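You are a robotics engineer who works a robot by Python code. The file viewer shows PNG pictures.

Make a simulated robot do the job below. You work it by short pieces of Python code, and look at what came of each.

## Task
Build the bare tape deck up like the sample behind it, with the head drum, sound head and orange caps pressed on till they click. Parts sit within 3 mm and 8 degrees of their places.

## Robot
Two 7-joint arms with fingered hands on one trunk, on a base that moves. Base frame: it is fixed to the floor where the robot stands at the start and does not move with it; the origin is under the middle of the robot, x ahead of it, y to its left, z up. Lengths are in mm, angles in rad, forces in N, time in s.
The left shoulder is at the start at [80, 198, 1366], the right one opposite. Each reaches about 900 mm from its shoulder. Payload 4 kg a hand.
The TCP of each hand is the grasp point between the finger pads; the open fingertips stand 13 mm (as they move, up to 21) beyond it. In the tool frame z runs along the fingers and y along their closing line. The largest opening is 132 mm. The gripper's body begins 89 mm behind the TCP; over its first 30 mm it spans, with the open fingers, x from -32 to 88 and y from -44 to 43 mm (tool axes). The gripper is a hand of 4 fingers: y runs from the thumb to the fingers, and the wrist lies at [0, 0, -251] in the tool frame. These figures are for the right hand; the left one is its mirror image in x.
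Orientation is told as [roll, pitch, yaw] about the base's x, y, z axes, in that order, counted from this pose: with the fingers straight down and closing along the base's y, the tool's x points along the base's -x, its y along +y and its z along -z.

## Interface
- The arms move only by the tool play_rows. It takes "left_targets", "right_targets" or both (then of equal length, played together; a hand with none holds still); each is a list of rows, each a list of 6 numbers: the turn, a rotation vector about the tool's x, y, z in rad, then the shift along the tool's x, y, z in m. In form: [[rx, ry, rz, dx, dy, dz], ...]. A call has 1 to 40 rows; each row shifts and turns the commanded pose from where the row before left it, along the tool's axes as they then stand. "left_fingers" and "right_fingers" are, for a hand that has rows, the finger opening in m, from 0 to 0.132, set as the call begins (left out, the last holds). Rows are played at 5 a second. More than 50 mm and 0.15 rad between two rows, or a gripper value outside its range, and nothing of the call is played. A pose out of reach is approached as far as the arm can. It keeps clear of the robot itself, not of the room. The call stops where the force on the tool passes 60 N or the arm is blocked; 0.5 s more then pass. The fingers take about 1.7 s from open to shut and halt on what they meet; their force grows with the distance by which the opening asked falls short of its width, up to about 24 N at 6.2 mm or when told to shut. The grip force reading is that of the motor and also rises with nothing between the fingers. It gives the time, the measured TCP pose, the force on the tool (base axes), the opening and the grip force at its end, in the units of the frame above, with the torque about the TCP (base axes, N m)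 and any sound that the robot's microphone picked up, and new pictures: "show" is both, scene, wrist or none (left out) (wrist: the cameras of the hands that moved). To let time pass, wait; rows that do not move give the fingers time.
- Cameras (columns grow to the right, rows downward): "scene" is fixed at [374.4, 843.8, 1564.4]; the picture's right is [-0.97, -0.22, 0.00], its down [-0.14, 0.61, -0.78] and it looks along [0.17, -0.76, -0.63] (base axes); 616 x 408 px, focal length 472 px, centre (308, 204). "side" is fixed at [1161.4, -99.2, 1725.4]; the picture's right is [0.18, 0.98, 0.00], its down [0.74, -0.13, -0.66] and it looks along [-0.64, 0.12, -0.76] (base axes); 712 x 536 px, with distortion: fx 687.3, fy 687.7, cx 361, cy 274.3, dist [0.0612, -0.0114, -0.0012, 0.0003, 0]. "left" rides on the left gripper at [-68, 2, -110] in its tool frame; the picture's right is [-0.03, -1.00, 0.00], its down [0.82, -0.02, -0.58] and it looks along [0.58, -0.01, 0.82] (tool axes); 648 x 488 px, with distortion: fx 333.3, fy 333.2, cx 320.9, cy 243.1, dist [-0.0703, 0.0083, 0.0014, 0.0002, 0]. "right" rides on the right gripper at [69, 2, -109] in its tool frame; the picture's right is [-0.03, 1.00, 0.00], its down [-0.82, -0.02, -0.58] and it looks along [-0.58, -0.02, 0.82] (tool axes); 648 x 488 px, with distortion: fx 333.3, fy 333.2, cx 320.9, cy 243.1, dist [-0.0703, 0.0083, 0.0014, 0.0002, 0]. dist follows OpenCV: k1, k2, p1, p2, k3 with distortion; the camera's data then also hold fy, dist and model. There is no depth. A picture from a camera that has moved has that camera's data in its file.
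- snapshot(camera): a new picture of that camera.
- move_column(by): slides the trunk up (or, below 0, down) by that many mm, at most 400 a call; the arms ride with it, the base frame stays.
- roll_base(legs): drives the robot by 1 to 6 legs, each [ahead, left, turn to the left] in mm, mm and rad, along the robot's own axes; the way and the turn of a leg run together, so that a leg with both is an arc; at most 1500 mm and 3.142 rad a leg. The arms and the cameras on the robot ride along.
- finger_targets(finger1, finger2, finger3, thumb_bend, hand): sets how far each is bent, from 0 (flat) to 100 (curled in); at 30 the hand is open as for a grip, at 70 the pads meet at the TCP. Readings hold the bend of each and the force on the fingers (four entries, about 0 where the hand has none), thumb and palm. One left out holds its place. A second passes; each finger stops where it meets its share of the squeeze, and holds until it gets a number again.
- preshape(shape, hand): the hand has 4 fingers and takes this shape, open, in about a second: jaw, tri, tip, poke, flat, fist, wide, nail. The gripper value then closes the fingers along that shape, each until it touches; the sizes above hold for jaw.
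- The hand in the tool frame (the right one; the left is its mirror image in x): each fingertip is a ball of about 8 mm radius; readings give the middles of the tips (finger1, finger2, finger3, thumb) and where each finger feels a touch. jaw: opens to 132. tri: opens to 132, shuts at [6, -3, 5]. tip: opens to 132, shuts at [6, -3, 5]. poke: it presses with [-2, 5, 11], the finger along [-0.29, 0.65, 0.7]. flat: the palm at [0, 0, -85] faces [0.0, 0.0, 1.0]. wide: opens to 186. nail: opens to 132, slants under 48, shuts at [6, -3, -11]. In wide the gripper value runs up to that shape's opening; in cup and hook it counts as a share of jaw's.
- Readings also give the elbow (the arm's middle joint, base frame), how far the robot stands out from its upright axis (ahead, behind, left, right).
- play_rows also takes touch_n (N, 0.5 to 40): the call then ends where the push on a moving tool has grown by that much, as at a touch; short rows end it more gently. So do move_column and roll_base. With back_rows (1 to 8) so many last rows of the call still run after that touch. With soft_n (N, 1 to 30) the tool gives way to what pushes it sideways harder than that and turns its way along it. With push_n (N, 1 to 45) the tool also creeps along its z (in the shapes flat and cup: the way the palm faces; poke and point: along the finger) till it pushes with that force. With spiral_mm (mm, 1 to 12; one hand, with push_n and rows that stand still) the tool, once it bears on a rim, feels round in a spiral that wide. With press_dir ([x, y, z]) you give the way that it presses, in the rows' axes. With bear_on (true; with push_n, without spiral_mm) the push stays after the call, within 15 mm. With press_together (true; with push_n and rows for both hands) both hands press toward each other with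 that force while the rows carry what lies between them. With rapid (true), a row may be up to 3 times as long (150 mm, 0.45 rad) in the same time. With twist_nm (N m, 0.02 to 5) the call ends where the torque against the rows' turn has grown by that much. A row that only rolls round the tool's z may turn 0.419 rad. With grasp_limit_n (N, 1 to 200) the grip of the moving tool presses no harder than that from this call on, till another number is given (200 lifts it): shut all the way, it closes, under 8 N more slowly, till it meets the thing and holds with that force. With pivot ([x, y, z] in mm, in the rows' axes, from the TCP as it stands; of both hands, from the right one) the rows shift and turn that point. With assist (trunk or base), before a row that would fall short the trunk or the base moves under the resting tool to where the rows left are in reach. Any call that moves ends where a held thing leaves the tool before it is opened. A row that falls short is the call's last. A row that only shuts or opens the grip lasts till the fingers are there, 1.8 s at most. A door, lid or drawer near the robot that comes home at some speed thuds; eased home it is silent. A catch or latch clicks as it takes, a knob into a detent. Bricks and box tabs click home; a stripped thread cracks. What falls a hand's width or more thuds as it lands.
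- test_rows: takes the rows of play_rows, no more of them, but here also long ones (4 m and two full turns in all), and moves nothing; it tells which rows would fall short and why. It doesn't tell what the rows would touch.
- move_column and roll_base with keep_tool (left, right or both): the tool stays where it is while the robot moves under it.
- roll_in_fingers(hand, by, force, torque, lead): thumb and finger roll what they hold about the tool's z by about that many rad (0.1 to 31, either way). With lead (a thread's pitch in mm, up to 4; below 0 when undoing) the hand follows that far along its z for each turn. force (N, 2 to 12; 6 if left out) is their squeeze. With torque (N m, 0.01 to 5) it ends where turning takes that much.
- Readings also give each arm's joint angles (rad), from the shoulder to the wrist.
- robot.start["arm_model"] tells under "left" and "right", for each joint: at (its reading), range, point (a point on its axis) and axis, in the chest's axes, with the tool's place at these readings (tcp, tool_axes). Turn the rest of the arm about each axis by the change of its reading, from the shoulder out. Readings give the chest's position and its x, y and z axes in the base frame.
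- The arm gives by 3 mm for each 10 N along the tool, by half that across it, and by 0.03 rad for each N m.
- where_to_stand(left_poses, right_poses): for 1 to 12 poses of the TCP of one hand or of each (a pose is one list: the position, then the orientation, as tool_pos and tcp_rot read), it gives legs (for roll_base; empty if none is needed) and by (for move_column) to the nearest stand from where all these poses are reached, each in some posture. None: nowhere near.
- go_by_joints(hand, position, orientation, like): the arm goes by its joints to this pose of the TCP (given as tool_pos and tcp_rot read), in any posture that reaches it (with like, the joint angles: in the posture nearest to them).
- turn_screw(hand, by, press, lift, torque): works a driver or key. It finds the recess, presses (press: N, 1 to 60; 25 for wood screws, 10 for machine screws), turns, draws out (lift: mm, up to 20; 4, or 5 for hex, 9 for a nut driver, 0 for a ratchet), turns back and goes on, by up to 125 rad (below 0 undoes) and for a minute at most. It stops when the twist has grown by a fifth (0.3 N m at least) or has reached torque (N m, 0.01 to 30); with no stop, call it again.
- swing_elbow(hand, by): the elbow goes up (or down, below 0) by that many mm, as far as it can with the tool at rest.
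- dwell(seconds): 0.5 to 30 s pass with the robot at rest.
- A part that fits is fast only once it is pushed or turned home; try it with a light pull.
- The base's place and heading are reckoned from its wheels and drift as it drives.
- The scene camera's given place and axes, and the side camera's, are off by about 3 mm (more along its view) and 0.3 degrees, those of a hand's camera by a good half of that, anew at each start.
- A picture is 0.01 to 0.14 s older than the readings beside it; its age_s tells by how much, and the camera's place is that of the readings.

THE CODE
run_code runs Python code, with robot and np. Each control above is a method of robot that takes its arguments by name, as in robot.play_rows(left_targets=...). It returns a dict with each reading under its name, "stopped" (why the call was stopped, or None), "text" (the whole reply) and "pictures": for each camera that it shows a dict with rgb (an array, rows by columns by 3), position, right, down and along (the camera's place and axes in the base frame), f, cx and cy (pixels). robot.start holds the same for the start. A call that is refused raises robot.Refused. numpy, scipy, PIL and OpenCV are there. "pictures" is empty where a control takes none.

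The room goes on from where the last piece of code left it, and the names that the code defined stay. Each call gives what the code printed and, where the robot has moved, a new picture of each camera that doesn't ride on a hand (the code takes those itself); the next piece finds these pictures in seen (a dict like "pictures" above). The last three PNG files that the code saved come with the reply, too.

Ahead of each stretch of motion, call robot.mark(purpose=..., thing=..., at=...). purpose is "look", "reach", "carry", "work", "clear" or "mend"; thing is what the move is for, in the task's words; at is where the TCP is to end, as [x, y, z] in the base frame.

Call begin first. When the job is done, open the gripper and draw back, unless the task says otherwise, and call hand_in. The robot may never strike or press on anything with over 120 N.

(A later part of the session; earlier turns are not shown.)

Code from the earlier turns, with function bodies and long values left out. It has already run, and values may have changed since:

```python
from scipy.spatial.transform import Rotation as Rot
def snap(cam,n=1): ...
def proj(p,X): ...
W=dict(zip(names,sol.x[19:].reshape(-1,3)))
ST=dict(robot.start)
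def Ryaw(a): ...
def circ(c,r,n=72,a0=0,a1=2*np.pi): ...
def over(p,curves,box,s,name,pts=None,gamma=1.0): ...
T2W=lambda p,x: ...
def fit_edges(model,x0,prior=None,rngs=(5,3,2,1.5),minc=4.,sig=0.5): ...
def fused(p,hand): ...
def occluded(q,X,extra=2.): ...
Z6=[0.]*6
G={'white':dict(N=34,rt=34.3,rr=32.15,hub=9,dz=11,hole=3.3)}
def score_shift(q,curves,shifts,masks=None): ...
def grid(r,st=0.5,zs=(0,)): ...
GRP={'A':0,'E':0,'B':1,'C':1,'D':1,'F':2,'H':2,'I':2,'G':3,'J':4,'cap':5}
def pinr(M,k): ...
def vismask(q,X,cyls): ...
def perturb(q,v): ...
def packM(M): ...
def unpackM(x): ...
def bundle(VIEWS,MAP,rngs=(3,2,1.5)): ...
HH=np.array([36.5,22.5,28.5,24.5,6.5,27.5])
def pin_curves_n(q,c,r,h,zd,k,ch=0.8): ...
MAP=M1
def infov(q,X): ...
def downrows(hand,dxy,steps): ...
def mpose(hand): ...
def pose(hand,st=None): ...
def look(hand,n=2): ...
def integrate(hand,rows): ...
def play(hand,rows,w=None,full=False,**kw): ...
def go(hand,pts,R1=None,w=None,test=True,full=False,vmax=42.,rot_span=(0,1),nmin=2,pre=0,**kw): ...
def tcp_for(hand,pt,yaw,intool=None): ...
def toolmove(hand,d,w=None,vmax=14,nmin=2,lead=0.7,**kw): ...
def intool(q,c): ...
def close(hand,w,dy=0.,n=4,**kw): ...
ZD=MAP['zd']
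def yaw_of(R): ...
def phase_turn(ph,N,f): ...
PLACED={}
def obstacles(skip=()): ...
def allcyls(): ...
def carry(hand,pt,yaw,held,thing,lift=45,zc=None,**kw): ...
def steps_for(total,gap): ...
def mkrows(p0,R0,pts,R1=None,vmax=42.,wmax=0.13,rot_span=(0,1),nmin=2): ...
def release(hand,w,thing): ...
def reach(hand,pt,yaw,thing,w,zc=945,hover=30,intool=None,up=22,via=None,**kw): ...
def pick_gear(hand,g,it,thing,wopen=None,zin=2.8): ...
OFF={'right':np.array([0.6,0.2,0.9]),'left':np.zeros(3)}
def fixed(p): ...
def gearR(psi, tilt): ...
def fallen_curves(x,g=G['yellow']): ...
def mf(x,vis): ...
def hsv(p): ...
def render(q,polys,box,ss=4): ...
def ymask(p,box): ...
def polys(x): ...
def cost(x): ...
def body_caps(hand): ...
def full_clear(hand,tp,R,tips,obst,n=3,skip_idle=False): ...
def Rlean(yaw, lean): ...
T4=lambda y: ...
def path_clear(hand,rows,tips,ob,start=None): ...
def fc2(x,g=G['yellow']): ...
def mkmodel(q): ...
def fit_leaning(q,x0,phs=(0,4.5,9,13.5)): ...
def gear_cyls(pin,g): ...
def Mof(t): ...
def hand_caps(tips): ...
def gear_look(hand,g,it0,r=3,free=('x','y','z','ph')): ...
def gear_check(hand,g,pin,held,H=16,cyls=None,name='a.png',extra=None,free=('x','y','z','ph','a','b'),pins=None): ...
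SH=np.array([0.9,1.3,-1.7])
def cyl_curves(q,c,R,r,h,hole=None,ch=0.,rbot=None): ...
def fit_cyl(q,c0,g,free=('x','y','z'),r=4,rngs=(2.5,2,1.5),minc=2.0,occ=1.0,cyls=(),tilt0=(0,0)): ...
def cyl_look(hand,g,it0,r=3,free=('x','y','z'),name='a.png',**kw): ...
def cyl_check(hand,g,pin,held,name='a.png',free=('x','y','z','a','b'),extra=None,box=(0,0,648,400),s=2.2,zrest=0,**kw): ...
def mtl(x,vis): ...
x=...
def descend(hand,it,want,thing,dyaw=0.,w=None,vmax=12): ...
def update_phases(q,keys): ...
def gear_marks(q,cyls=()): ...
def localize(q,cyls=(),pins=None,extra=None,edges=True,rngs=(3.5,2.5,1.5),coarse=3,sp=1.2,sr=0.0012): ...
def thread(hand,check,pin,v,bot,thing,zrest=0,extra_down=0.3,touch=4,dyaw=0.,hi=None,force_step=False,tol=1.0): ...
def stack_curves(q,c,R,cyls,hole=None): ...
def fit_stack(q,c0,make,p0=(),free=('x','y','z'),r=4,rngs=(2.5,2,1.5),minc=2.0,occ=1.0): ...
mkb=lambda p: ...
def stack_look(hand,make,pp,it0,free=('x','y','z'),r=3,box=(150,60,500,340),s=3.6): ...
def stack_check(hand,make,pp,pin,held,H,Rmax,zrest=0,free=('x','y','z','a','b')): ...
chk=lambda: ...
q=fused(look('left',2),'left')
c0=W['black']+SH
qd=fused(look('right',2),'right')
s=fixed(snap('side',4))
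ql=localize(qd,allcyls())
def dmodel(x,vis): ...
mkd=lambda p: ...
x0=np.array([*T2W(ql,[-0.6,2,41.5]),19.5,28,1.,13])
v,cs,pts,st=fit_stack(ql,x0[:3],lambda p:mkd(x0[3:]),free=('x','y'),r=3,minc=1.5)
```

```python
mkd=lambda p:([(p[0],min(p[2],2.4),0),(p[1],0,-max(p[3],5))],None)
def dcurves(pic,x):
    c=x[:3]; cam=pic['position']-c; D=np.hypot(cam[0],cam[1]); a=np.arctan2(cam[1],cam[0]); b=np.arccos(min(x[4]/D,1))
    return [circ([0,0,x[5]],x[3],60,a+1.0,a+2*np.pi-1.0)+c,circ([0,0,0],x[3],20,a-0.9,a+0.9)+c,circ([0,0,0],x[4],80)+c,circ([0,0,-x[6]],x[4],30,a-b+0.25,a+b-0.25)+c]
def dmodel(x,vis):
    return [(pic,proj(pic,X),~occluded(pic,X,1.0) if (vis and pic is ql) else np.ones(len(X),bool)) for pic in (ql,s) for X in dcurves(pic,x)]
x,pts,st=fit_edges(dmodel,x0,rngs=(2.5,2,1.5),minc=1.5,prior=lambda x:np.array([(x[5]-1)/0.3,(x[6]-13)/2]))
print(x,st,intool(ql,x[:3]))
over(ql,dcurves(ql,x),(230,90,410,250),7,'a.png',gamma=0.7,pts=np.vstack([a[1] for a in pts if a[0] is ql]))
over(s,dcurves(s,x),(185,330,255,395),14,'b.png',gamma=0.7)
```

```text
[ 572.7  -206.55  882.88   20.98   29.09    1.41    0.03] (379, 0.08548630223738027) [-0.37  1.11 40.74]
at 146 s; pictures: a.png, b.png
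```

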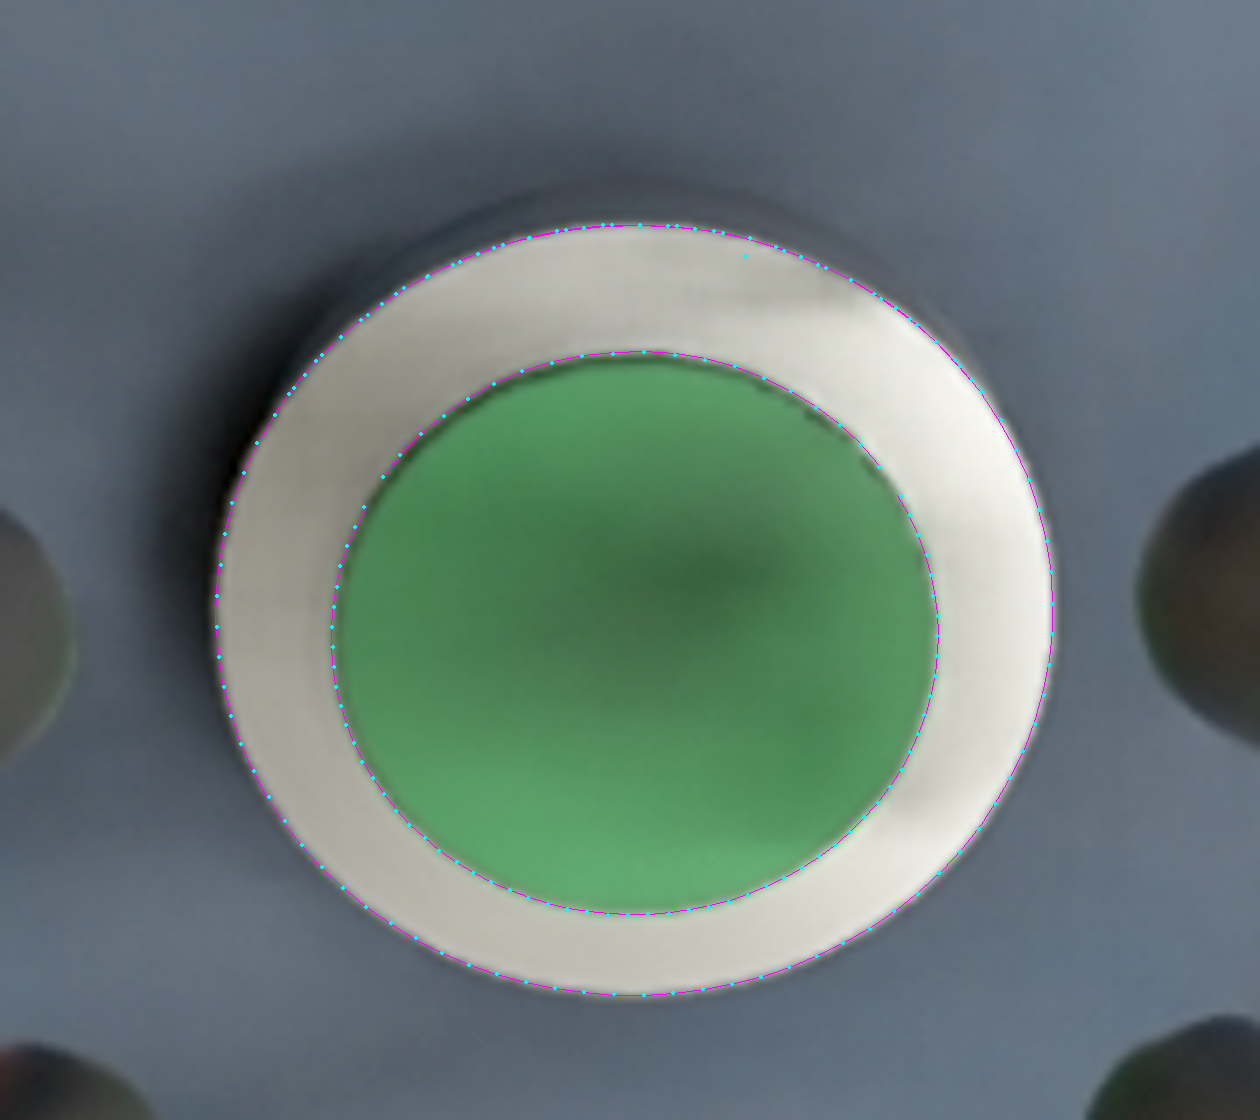

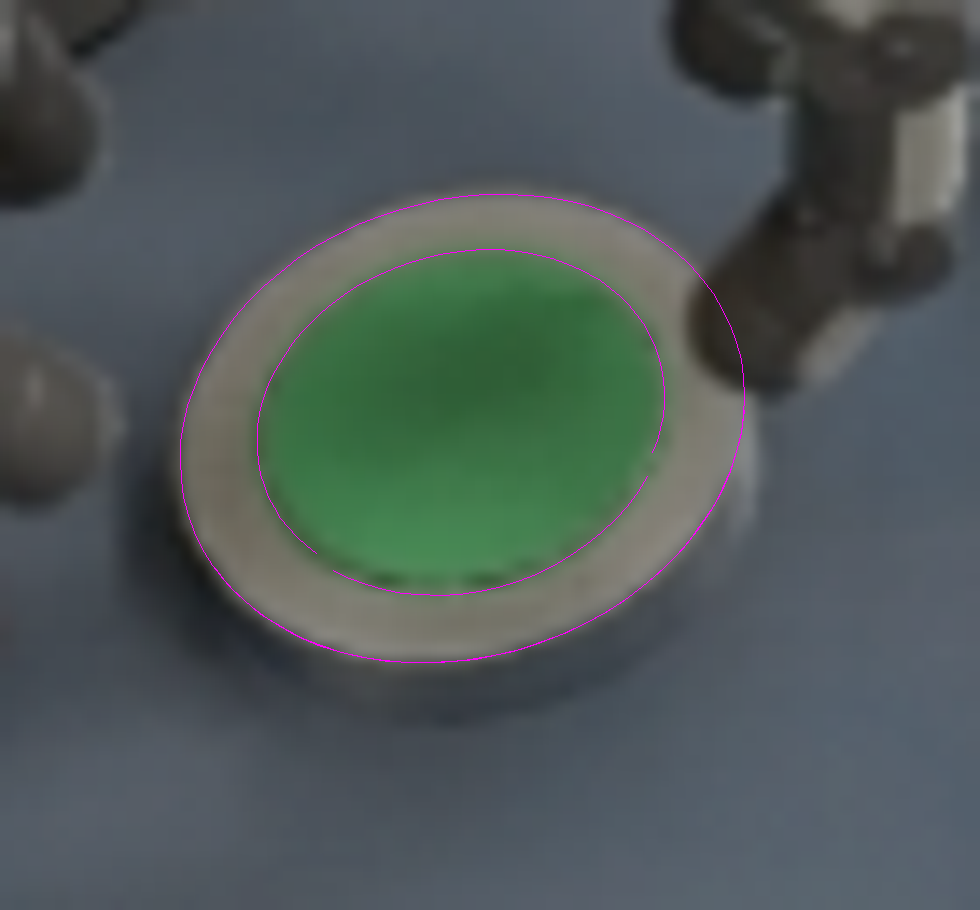

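```python
DR=(21.,29.05,1.4,12.2)
def drum_fit(q,c0,free=(0,1,2),r=2.5):
    v0=np.array([*c0,0,0],float)
    def cur(v):
        c=v[:3]; R=Rot.from_rotvec([v[3],v[4],0]).as_matrix(); cam=(q['position']-c)@R; a=np.arctan2(cam[1],cam[0])
        return [X@R.T+c for X in (circ([0,0,DR[2]],DR[0],60,a+1.0,a+2*np.pi-1.0),circ([0,0,0],DR[0],20,a-0.9,a+0.9),circ([0,0,0],DR[1],90))]
    if r:
        C=cur(v0); sh=grid(r); v0[:3]+=sh[score_shift(q,C,sh,[~occluded(q,X,0) for X in C]).argmax()]
    def m(x,vis):
        v=v0.copy(); v[list(free)]=x
        return [(q,proj(q,X),~occluded(q,X,1.0) if vis else None) for X in cur(v)]
    x,pts,st=fit_edges(m,v0[list(free)],rngs=(2.5,2,1.5),minc=2.)
    v=v0.copy(); v[list(free)]=x
    return v,cur(v),np.vstack([a[1] for a in pts]),st
v,cs,pts,st=drum_fit(qd,T2W(qd,[-0.4,1.1,40.7])); it=intool(qd,v); print(it,st)
ob={'cap1':(W['cap1'][:2]+SH[:2],7.5,883)}
print(full_clear('right',np.r_[572.7,-206.5,886],Ryaw(0),T4(37.5),ob))
descend('right',it,[0,0,3.1],'head drum',w=59)
q=fused(look('right'),'right')
v,cs,pts,st=drum_fit(q,T2W(q,[0,0,3.1])); print(intool(q,v),st,ST['right_fingertips'])
over(q,cs,(130,80,520,380),3.3,'a.png',gamma=0.8,pts=pts)
```

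```text
[-0.33  1.14 40.69] (170, 0.0946537905065975)
[(-8.0, 'deck level'), (3.6, 'cap1')]
right pos [572.3, -205.5, 889.2] rot [0.009, -0.001, -0.001] F [0.3, -0.6, -0.5] w 59.1 gf 0.1 stopped: None
  >> right joints allow a turn about the tool's z of: [2.443, -3.84]
  cmd [ 572.38 -204.02  887.14] reading-cmd [-0.08 -1.48  2.06]
[-0.   -0.32  5.21] (170, 0.09660091565217527) [[17.7, 36.5, 5.2], [-18.4, 37.3, 4.9], [-17.9, -38.6, 4.4], [18.1, -37.2, 5.5]]
at 148 s; pictures: scene, side, a.png
```

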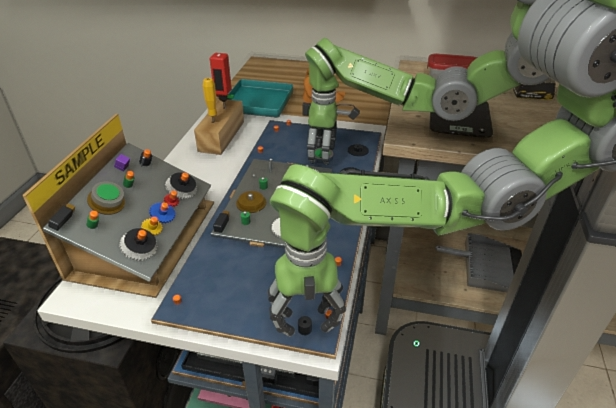

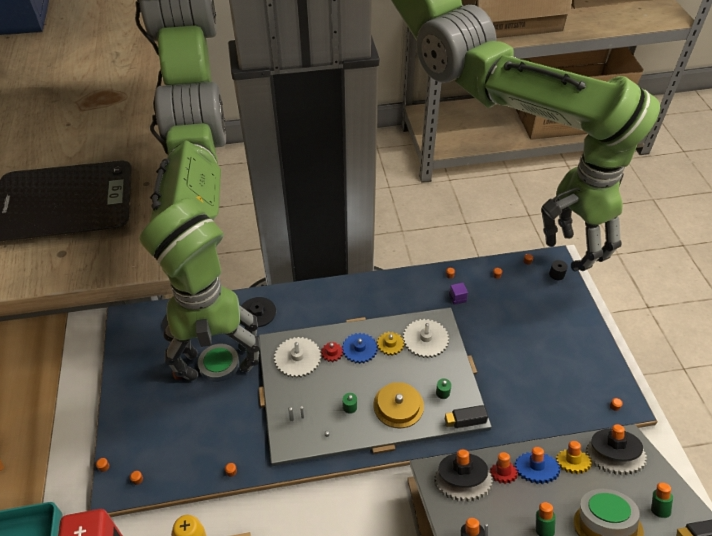

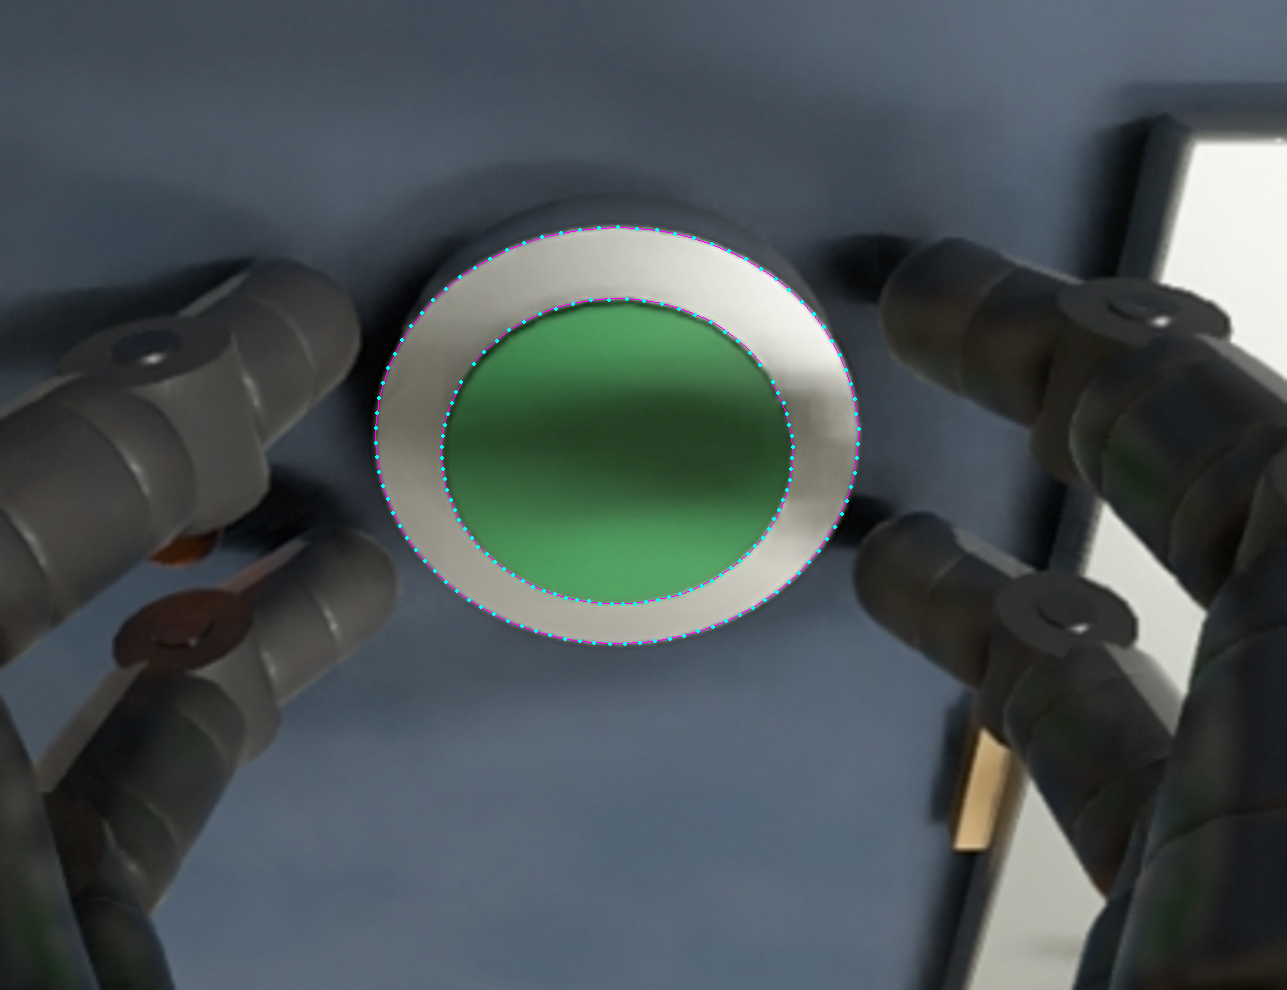

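```python
robot.mark(purpose='reach',thing='head drum',at=list(pose('right')[0]+[0,0,-2.1]))
play('right',[[0,0,0,0,0,0.0021]])
q=fused(look('right'),'right')
v,cs,pts,st=drum_fit(q,T2W(q,[0,0,3.1])); it=intool(q,v); print(it,st)
if 1.8<it[2]<3.7:
    close('right',0,n=5,grasp_limit_n=200)
    q=fused(look('right'),'right')
    v,cs,pts,st=drum_fit(q,T2W(q,[0,0,3.1]),free=(0,1,2,3,4)); it=intool(q,v); print(it,v[3:]*57.3,st)
over(q,cs,(130,80,520,380),3.3,'a.png',gamma=0.8,pts=pts)
```

```text
right pos [573.2, -205.5, 886.3] rot [0.009, -0.001, -0.001] F [0.5, 0.5, 1.0] w 59.1 gf 0.0 stopped: None
  >> right joints allow a turn about the tool's z of: [2.443, -3.84]
  cmd [ 572.38 -204.02  885.04] reading-cmd [ 0.82 -1.48  1.26]
[-0.06  0.33  2.86] (170, 0.12761711037954643)
right pos [573.3, -205.6, 886.0] rot [0.009, -0.001, -0.001] F [-0.4, 0.4, 0.1] w 42.3 gf 24.2 stopped: None
  >> right joints allow a turn about the tool's z of: [2.443, -3.84]
  cmd [ 572.38 -204.02  885.04] reading-cmd [ 0.92 -1.58  0.96]
  tips [[18.1, 28.5, 4.2], [-18.0, 28.3, 5.3], [-17.6, -28.2, 4.3], [18.9, -27.1, 3.3]] forces [21.5, 23.2, 19.4, 0.1, 23.1, 0.0] touch [[14.2, 23.5, 3.9], [-15.8, 24.1, 3.9], [-14.6, -23.8, 3.9], [17.2, -22.9, 3.9]]
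[0.09 0.31 1.74] [ 0.23 -0.16] (146, 0.09392944927060645)
at 150 s; pictures: scene, side, a.png
```

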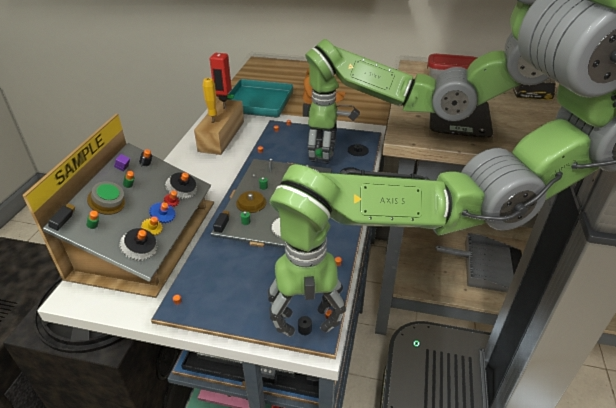

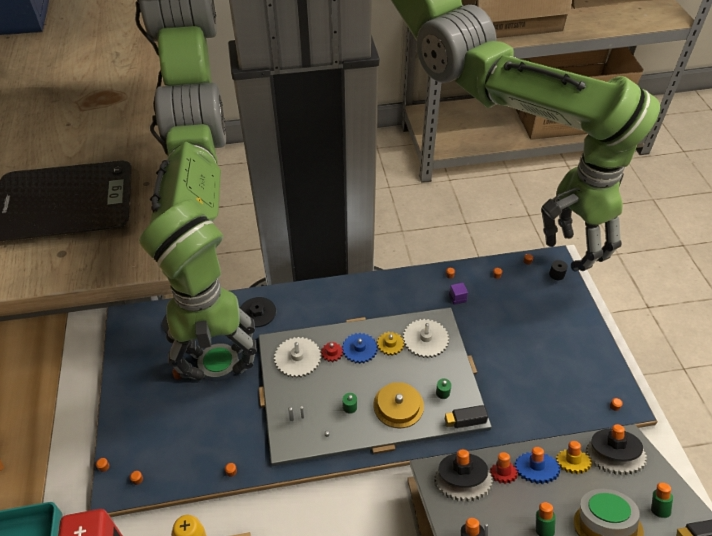

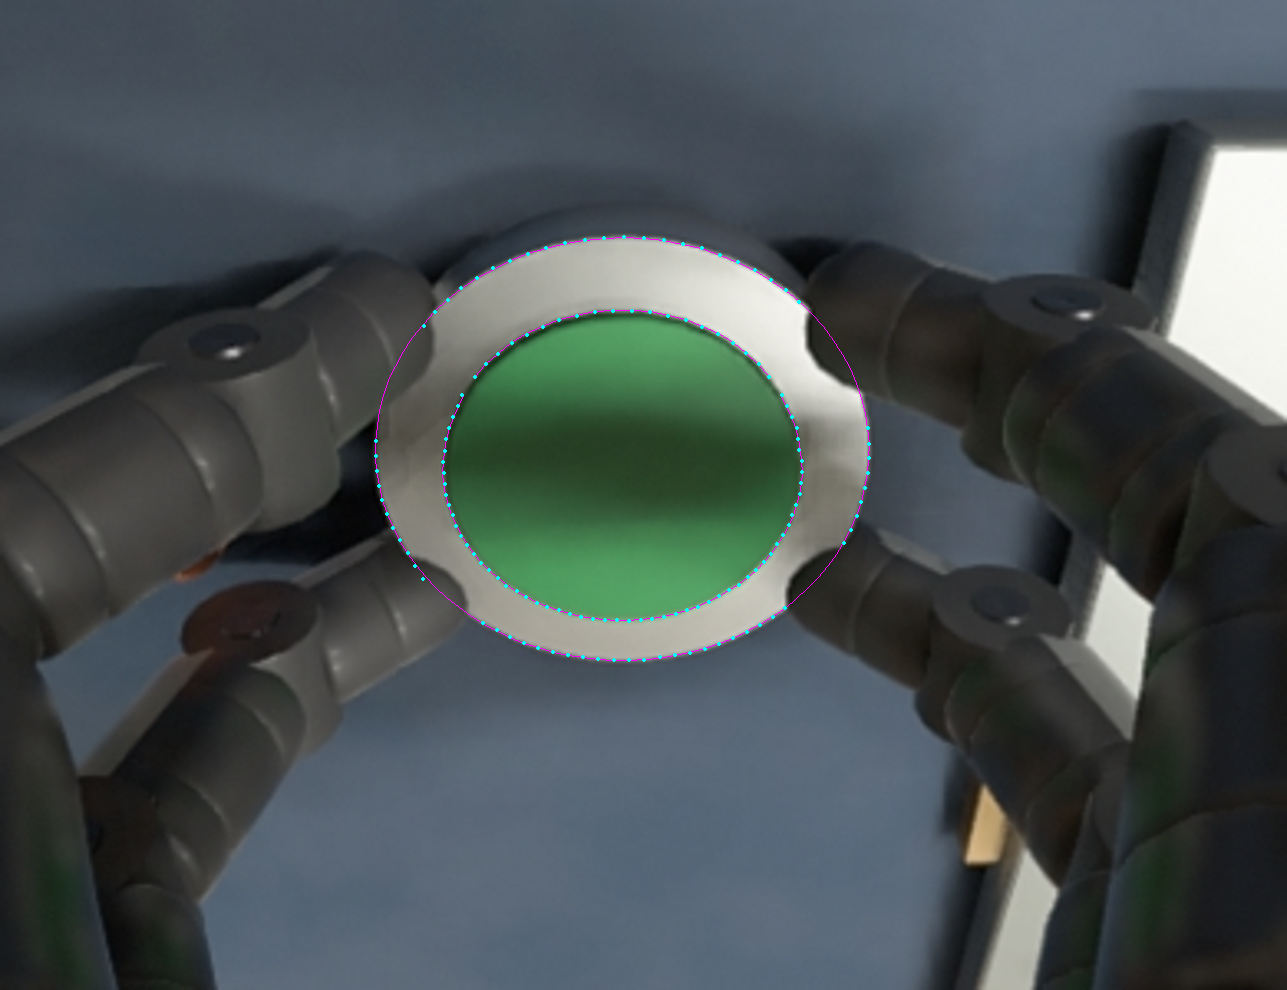

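```python
print(OFF, PLACED.keys(), [ (np.round(c,1),r,z0-ZD,z1-ZD) for k in PLACED if 'G' in k or 'rass' in k for c,r,z0,z1 in PLACED[k]])
ob=obstacles(skip=('G',))
print(full_clear('right',np.r_[MAP['xy']['G'],ZD+30],Ryaw(0),T4(37),ob,n=5))
held=np.array([0.09,0.31,1.74])
def drum_check(pin='G'):
    qa=fused(look('right',2),'right'); c=T2W(qa,held)
    ql=localize(qa,[(c,30,c[2]-12.2,c[2]+1.4)]+allcyls())
    v,cs,pts,st=drum_fit(ql,T2W(ql,held),free=(0,1,2,3,4),r=1.5)
    bot=v[:3]+Rot.from_rotvec([v[3],v[4],0]).apply([0,0,-DR[3]])
    print('part',v[:3],'tilt deg',v[3:5]*57.3,st,'in tool',intool(ql,v),'tool-cmd',ql['tp']-pose('right')[0])
    print('pin - bore(bottom)',MAP['xy'][pin]-bot[:2],'(top)',MAP['xy'][pin]-v[:2],'gap to pin top',bot[2]-ZD-HH[GRP[pin]],'bottom over deck',bot[2]-ZD)
    over(ql,ql['cs']+cs,(0,0,648,400),2.2,'a.png',pts=np.vstack([ql['pts'],pts]))
    return ql,v,bot
carry('right',np.r_[MAP['xy']['G'],ZD+25+3.5+12.2]-np.array([0.6,-0.3,1.2]),0.,held,'head drum',zc=945)
ql,v,bot=drum_check()
```

```text
{'right': array([ 0.6, -0.3,  1.2]), 'left': array([ 1. , -0.3,  2. ])} dict_keys(['gA', 'gC', 'gD', 'rH', 'gB', 'gE', 'brass', 'rF']) [(array([692.5,  37.5]), 35, np.float64(0.0), np.float64(4.5)), (array([692.5,  37.5]), 29, np.float64(4.5), np.float64(16.0))]
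[(6.6, 'brass1'), (11.0, 'rF0'), (11.1, 'rH0'), (12.9, 'brass0'), (13.3, 'F')]
right pos [691.3, 35.3, 924.1] rot [0.007, -0.001, -0.001] F [0.2, -0.5, -1.4] w 42.2 gf 23.8 stopped: None
  >> right joints allow a turn about the tool's z of: [1.745, -4.363]
  cmd [691.94  37.53 921.77] reading-cmd [-0.64 -2.23  2.33]
loc [ 0.1   0.63 -0.79] [ 1.44 -0.81 -1.89] (119, 0.22203886578142887) {'A': [-0.35, -0.19, -0.6], 'E': [-0.01, 0.11, 1.68]}
part [691.99  36.12 922.19] tilt deg [ 0.22 -0.19] (141, 0.11823080573552916) in tool [-0.01  0.32  1.89] tool-cmd [ 0.04 -1.74  2.3 ]
pin - bore(bottom) [0.42 1.37] (top) [0.46 1.42] gap to pin top 4.2513663781746125 bottom over deck 29.451366378174612
at 154 s; pictures: scene, side, a.png
```

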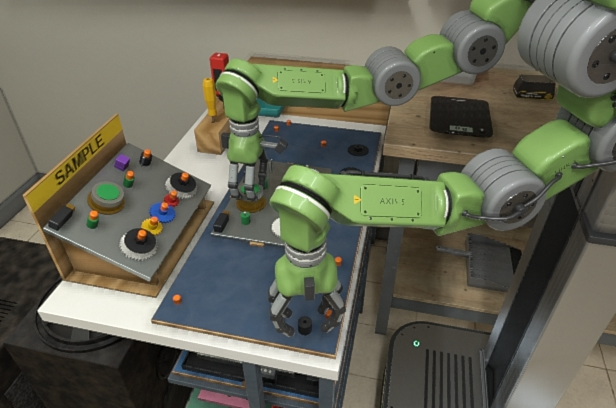

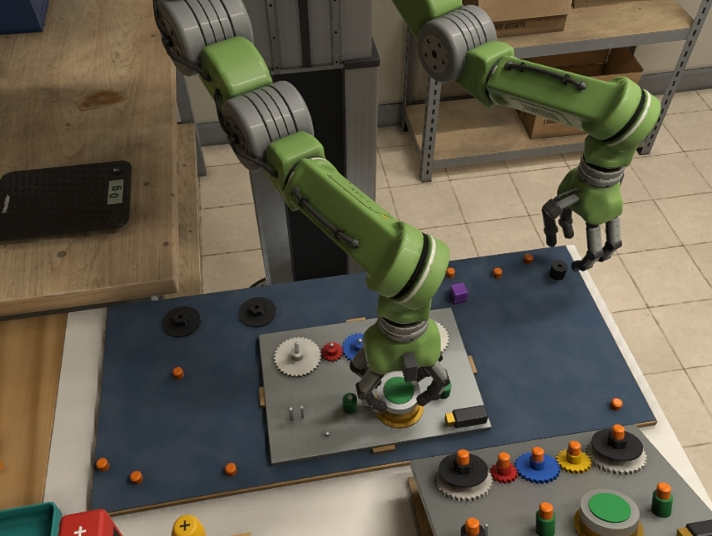

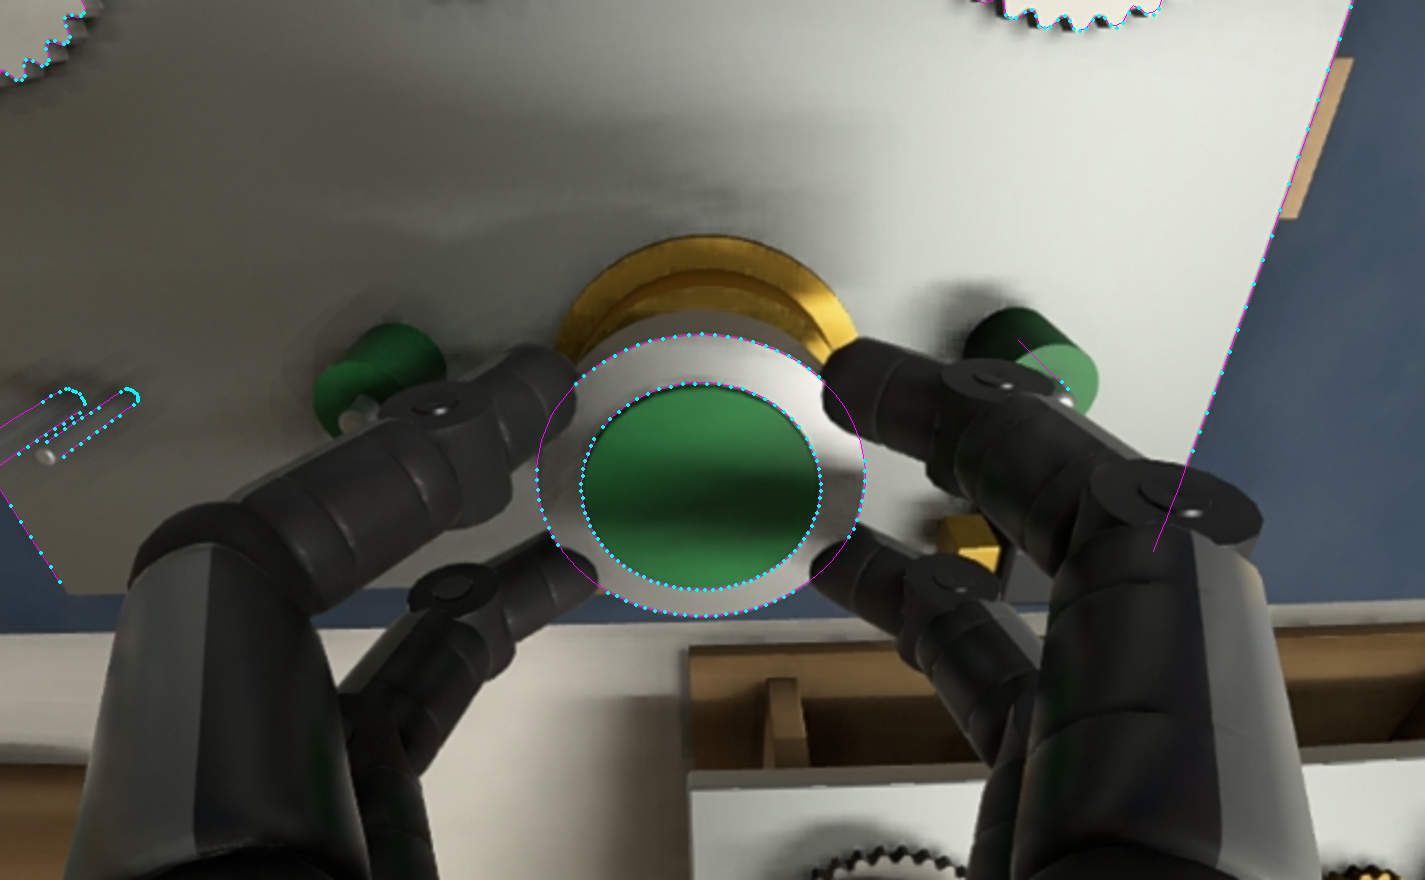

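```python
def brass_extra(q):
    c=np.r_[MAP['xy']['G'],ZD+4.5]; cam=q['position']-c; a=np.arctan2(cam[1],cam[0])
    X=circ(c,34.9,60,a-1.1,a+1.1)
    return [(None,X,~occluded(q,X,1))]
def drum_check(pin='G'):
    qa=fused(look('right',2),'right'); c=T2W(qa,held)
    ql=localize(qa,[(c,30,c[2]-12.2,c[2]+1.4)]+allcyls())
    v,cs,pts,st=drum_fit(ql,T2W(ql,held),free=(0,1,2,3,4),r=1.5)
    bot=v[:3]+Rot.from_rotvec([v[3],v[4],0]).apply([0,0,-DR[3]])
    # brass flange, seen in the same picture
    X0=brass_extra(ql)[0][1]
    x,pp,st2=fit_edges(lambda x,vis:[(ql,proj(ql,X0+[x[0],x[1],0]),~occluded(ql,X0,1))],[0,0],rngs=(3,2,1.5))
    print('flange offset from map',x,st2)
    print('part',v[:3],'tilt deg',v[3:5]*57.3,st,'in tool',intool(ql,v),'tool-cmd',ql['tp']-pose('right')[0])
    print('pin - bore(bottom)',MAP['xy'][pin]-bot[:2],'(top)',MAP['xy'][pin]-v[:2],'gap to pin top',bot[2]-ZD-HH[GRP[pin]],'bottom over deck',bot[2]-ZD)
    over(ql,ql['cs']+cs+[X0],(0,0,648,400),2.2,'a.png',pts=np.vstack([ql['pts'],pts]))
    return ql,v,bot
robot.mark(purpose='carry',thing='head drum',at=list(pose('right')[0]+[0.3,0.7,-13]))
go('right',[pose('right')[0]+[0.2,0.6,-2.0]],nmin=2,test=False)
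ql,v,bot=drum_check()
```

```text
right pos [692.1, 36.3, 921.7] rot [0.009, -0.001, -0.001] F [-0.6, -0.2, -1.3] w 42.2 gf 24.5 stopped: None
  >> right joints allow a turn about the tool's z of: [1.745, -4.363]
  cmd [692.14  38.13 919.77] reading-cmd [-0.04 -1.83  1.93]
loc [ 0.03  1.34 -0.13] [-0.02 -0.68 -1.41] (108, 0.2597619686888729) {'A': [-0.44, -0.21, -0.33], 'E': [0.06, -0.05, -0.16]}
flange offset from map [-0.94  0.54] (59, 0.2736815000340179)
part [692.19  38.05 920.22] tilt deg [ 0.22 -0.18] (141, 0.10981582357870726) in tool [0.   0.33 1.88] tool-cmd [ 0.05 -0.43  2.32]
pin - bore(bottom) [ 0.22 -0.55] (top) [ 0.26 -0.51] gap to pin top 2.2891551385029523 bottom over deck 27.48915513850295
at 155 s; pictures: scene, side, a.png
```

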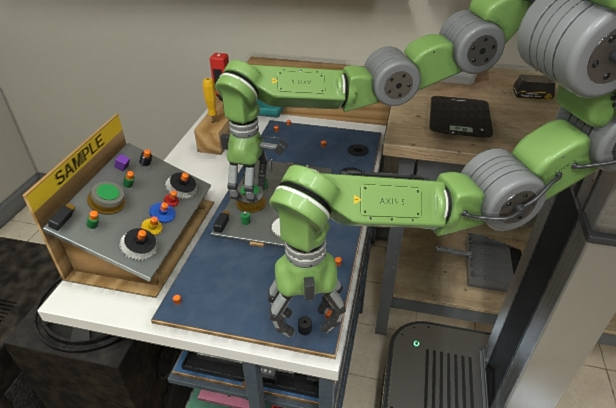

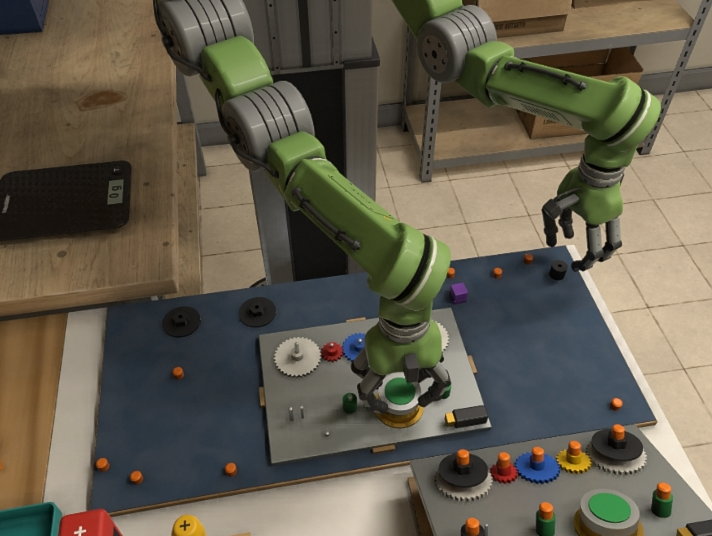

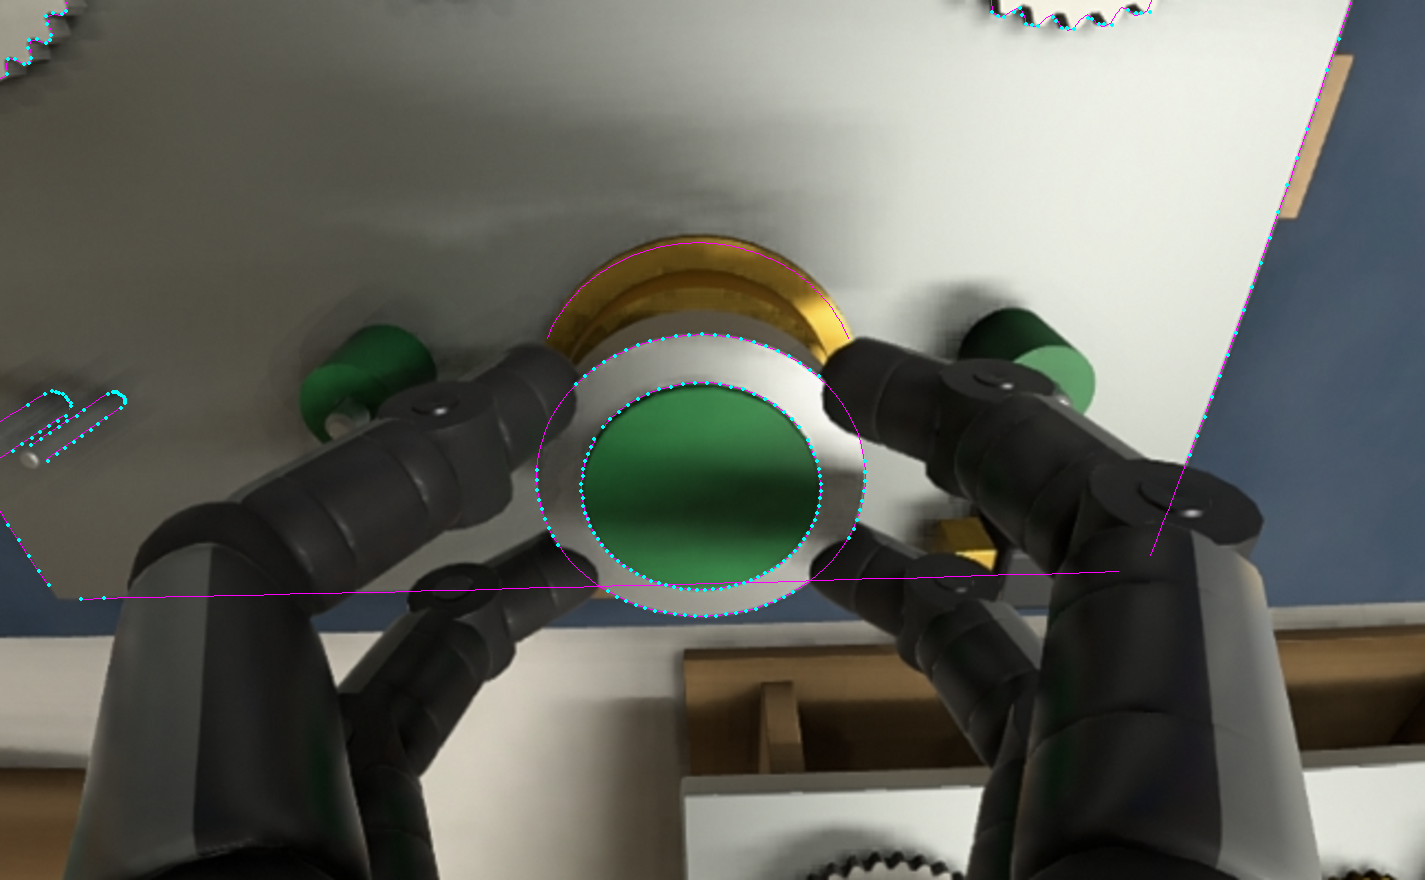

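```python
r=play('right',downrows('right',[0.1,-0.15],[1.6,1.6,1.6,1.6,1.6,1.6,1.6,1.2]),touch_n=5)
print(ST['right_finger forces'])
ql,v,bot=drum_check()
```

```text
right pos [692.8, 36.4, 912.2] rot [0.009, -0.003, -0.001] F [0.2, 0.8, 2.8] w 42.2 gf 23.9 stopped: None
  >> right joints allow a turn about the tool's z of: [1.745, -4.363]
  cmd [692.24  37.98 907.37] reading-cmd [ 0.56 -1.58  4.83]
[22.8, 24.5, 21.1, 0.0, 24.1, 0.0]
loc [ 0.03  0.53 -1.09] [ 0.81 -0.19 -1.55] (80, 0.17124072172314522) {'A': [-0.01, -0.01, 0.93], 'E': [-0.13, 0.07, 2.04]}
flange offset from map [-0.77  0.35] (53, 0.13428312684053684)
part [692.72  37.62 909.71] tilt deg [ 0.05 -0.25] (142, 0.13266739500945238) in tool [-0.02  0.41  1.68] tool-cmd [ 0.45 -0.78  4.01]
pin - bore(bottom) [-0.32 -0.09] (top) [-0.26 -0.08] gap to pin top -8.221012808567092 bottom over deck 16.978987191432907
at 157 s; pictures: scene, side, a.png
```

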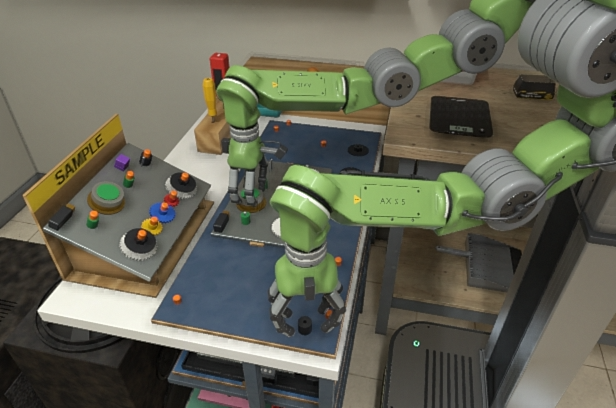

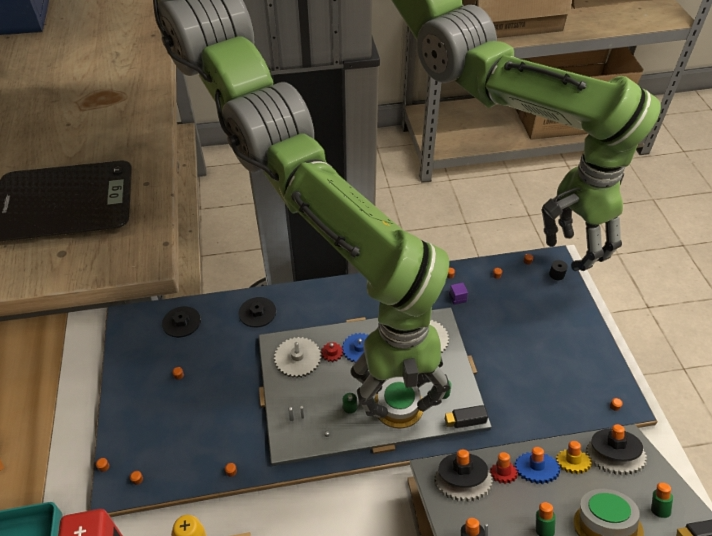

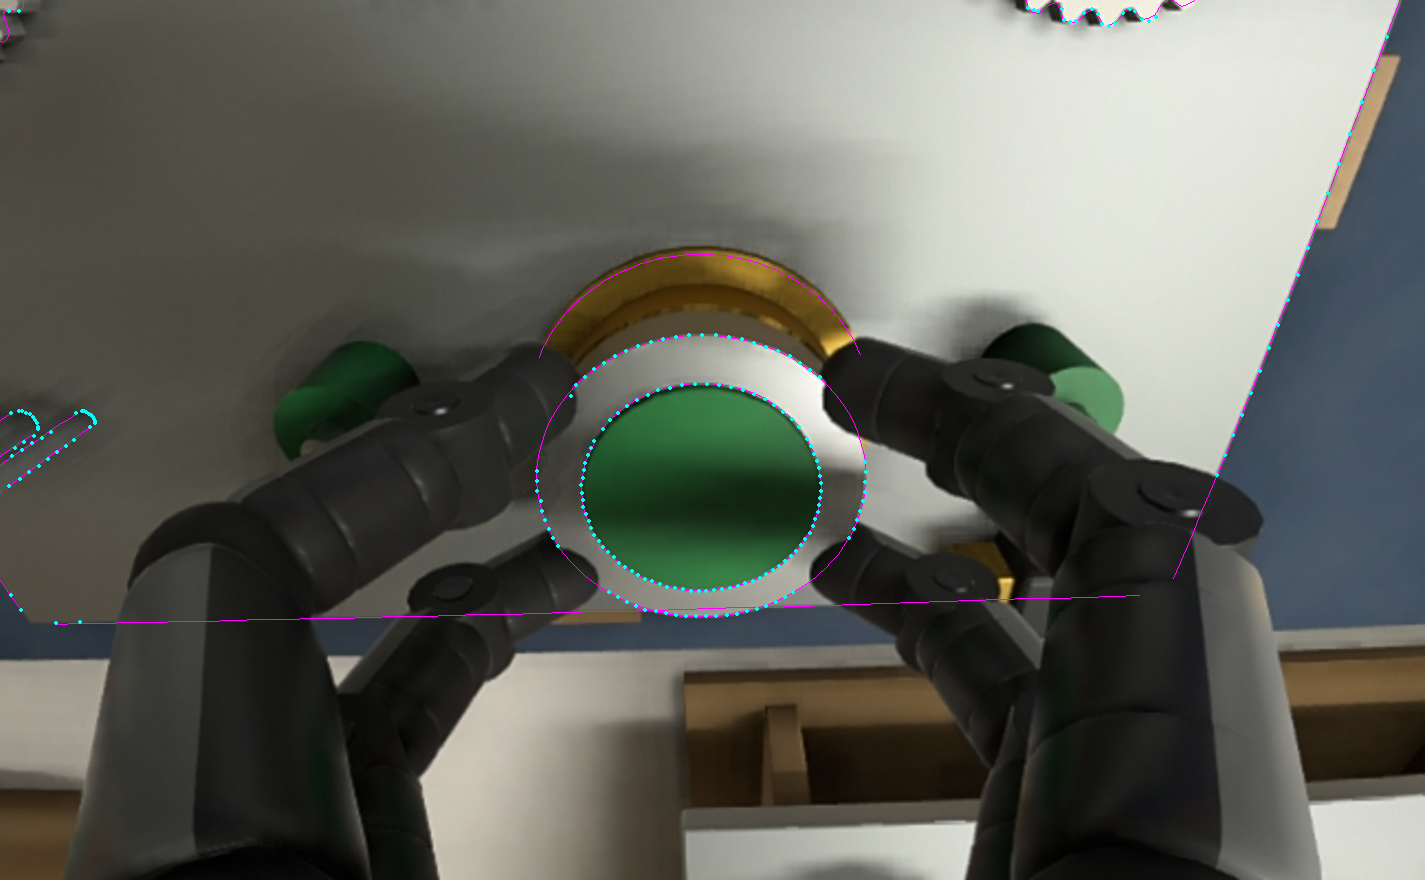

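```python
robot.mark(purpose='work',thing='head drum',at=list(mpose('right')[0]+[0,0,-2]))
r=play('right',[[0,0,0,0,0,0.0015]]*4+[Z6],full=True)
ql,v,bot=drum_check()
```

```text
time_s: 158.2
right_tool_pos: [692.2, 37.0, 910.1]
right_tcp_rot: [0.012, -0.003, -0.003]
right_contact_force: [-3.2, -1.1, 12.4]
right_ft_torque: [-0.01, 0.07, -0.02]
right_width: 42.2
right_grasp_force: 24.2
right_shape: tip
right_bend: [58.0, 58.0, 59.0, 57.0]
right_finger forces: [23.3, 25.0, 22.4, 0.0, 27.7, 0.0]
right_fingertips: [[18.1, 28.5, 4.2], [-18.2, 27.3, 4.8], [-17.5, -26.6, 4.7], [18.9, -27.1, 3.3]]
right_touch: [[16.0, 24.4, 4.5], [-15.8, 24.7, 3.7], [-16.1, -23.6, 4.5], [15.5, -22.9, 3.4]]
right_joint angles: [-0.417, 0.658, 0.326, 0.696, 2.456, 2.058, 1.299]
right_elbow: [412.2, -89.1, 1163.1]
right joints allow a turn about the tool's z of: [1.745, -4.363]
trunk travel left (down, up): [-769.0, 71.0]
robot x, y, heading: [86.7, -0.1, -0.006]
stands out: [652.0, 275.0, 419.0, 286.0]
chest position: [89.8, 2.2, 1359.7]
chest axes: [[1.0, -0.0005, -0.0003], [0.0005, 1.0, -0.0006], [0.0003, 0.0006, 1.0]]
heard: snap
  cmd [692.24  37.98 901.37] reading-cmd [-0.04 -0.98  8.73]
loc [ 0.09  0.43 -0.42] [-0.33 -0.05 -0.65] (73, 0.1360485215619777) {'E': [-0.01, -0.08, -0.88]}
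flange offset from map [-0.86  0.55] (51, 0.13830918271181683)
part [692.4   37.64 908.84] tilt deg [-0.    0.07] (142, 0.14358164677734916) in tool [-0.03  0.46  1.09] tool-cmd [ 0.12 -0.82  8.55]
pin - bore(bottom) [ 0.06 -0.09] (top) [ 0.05 -0.1 ] gap to pin top -9.090264802961382 bottom over deck 16.109735197038617
at 158 s; pictures: scene, side, a.png
```

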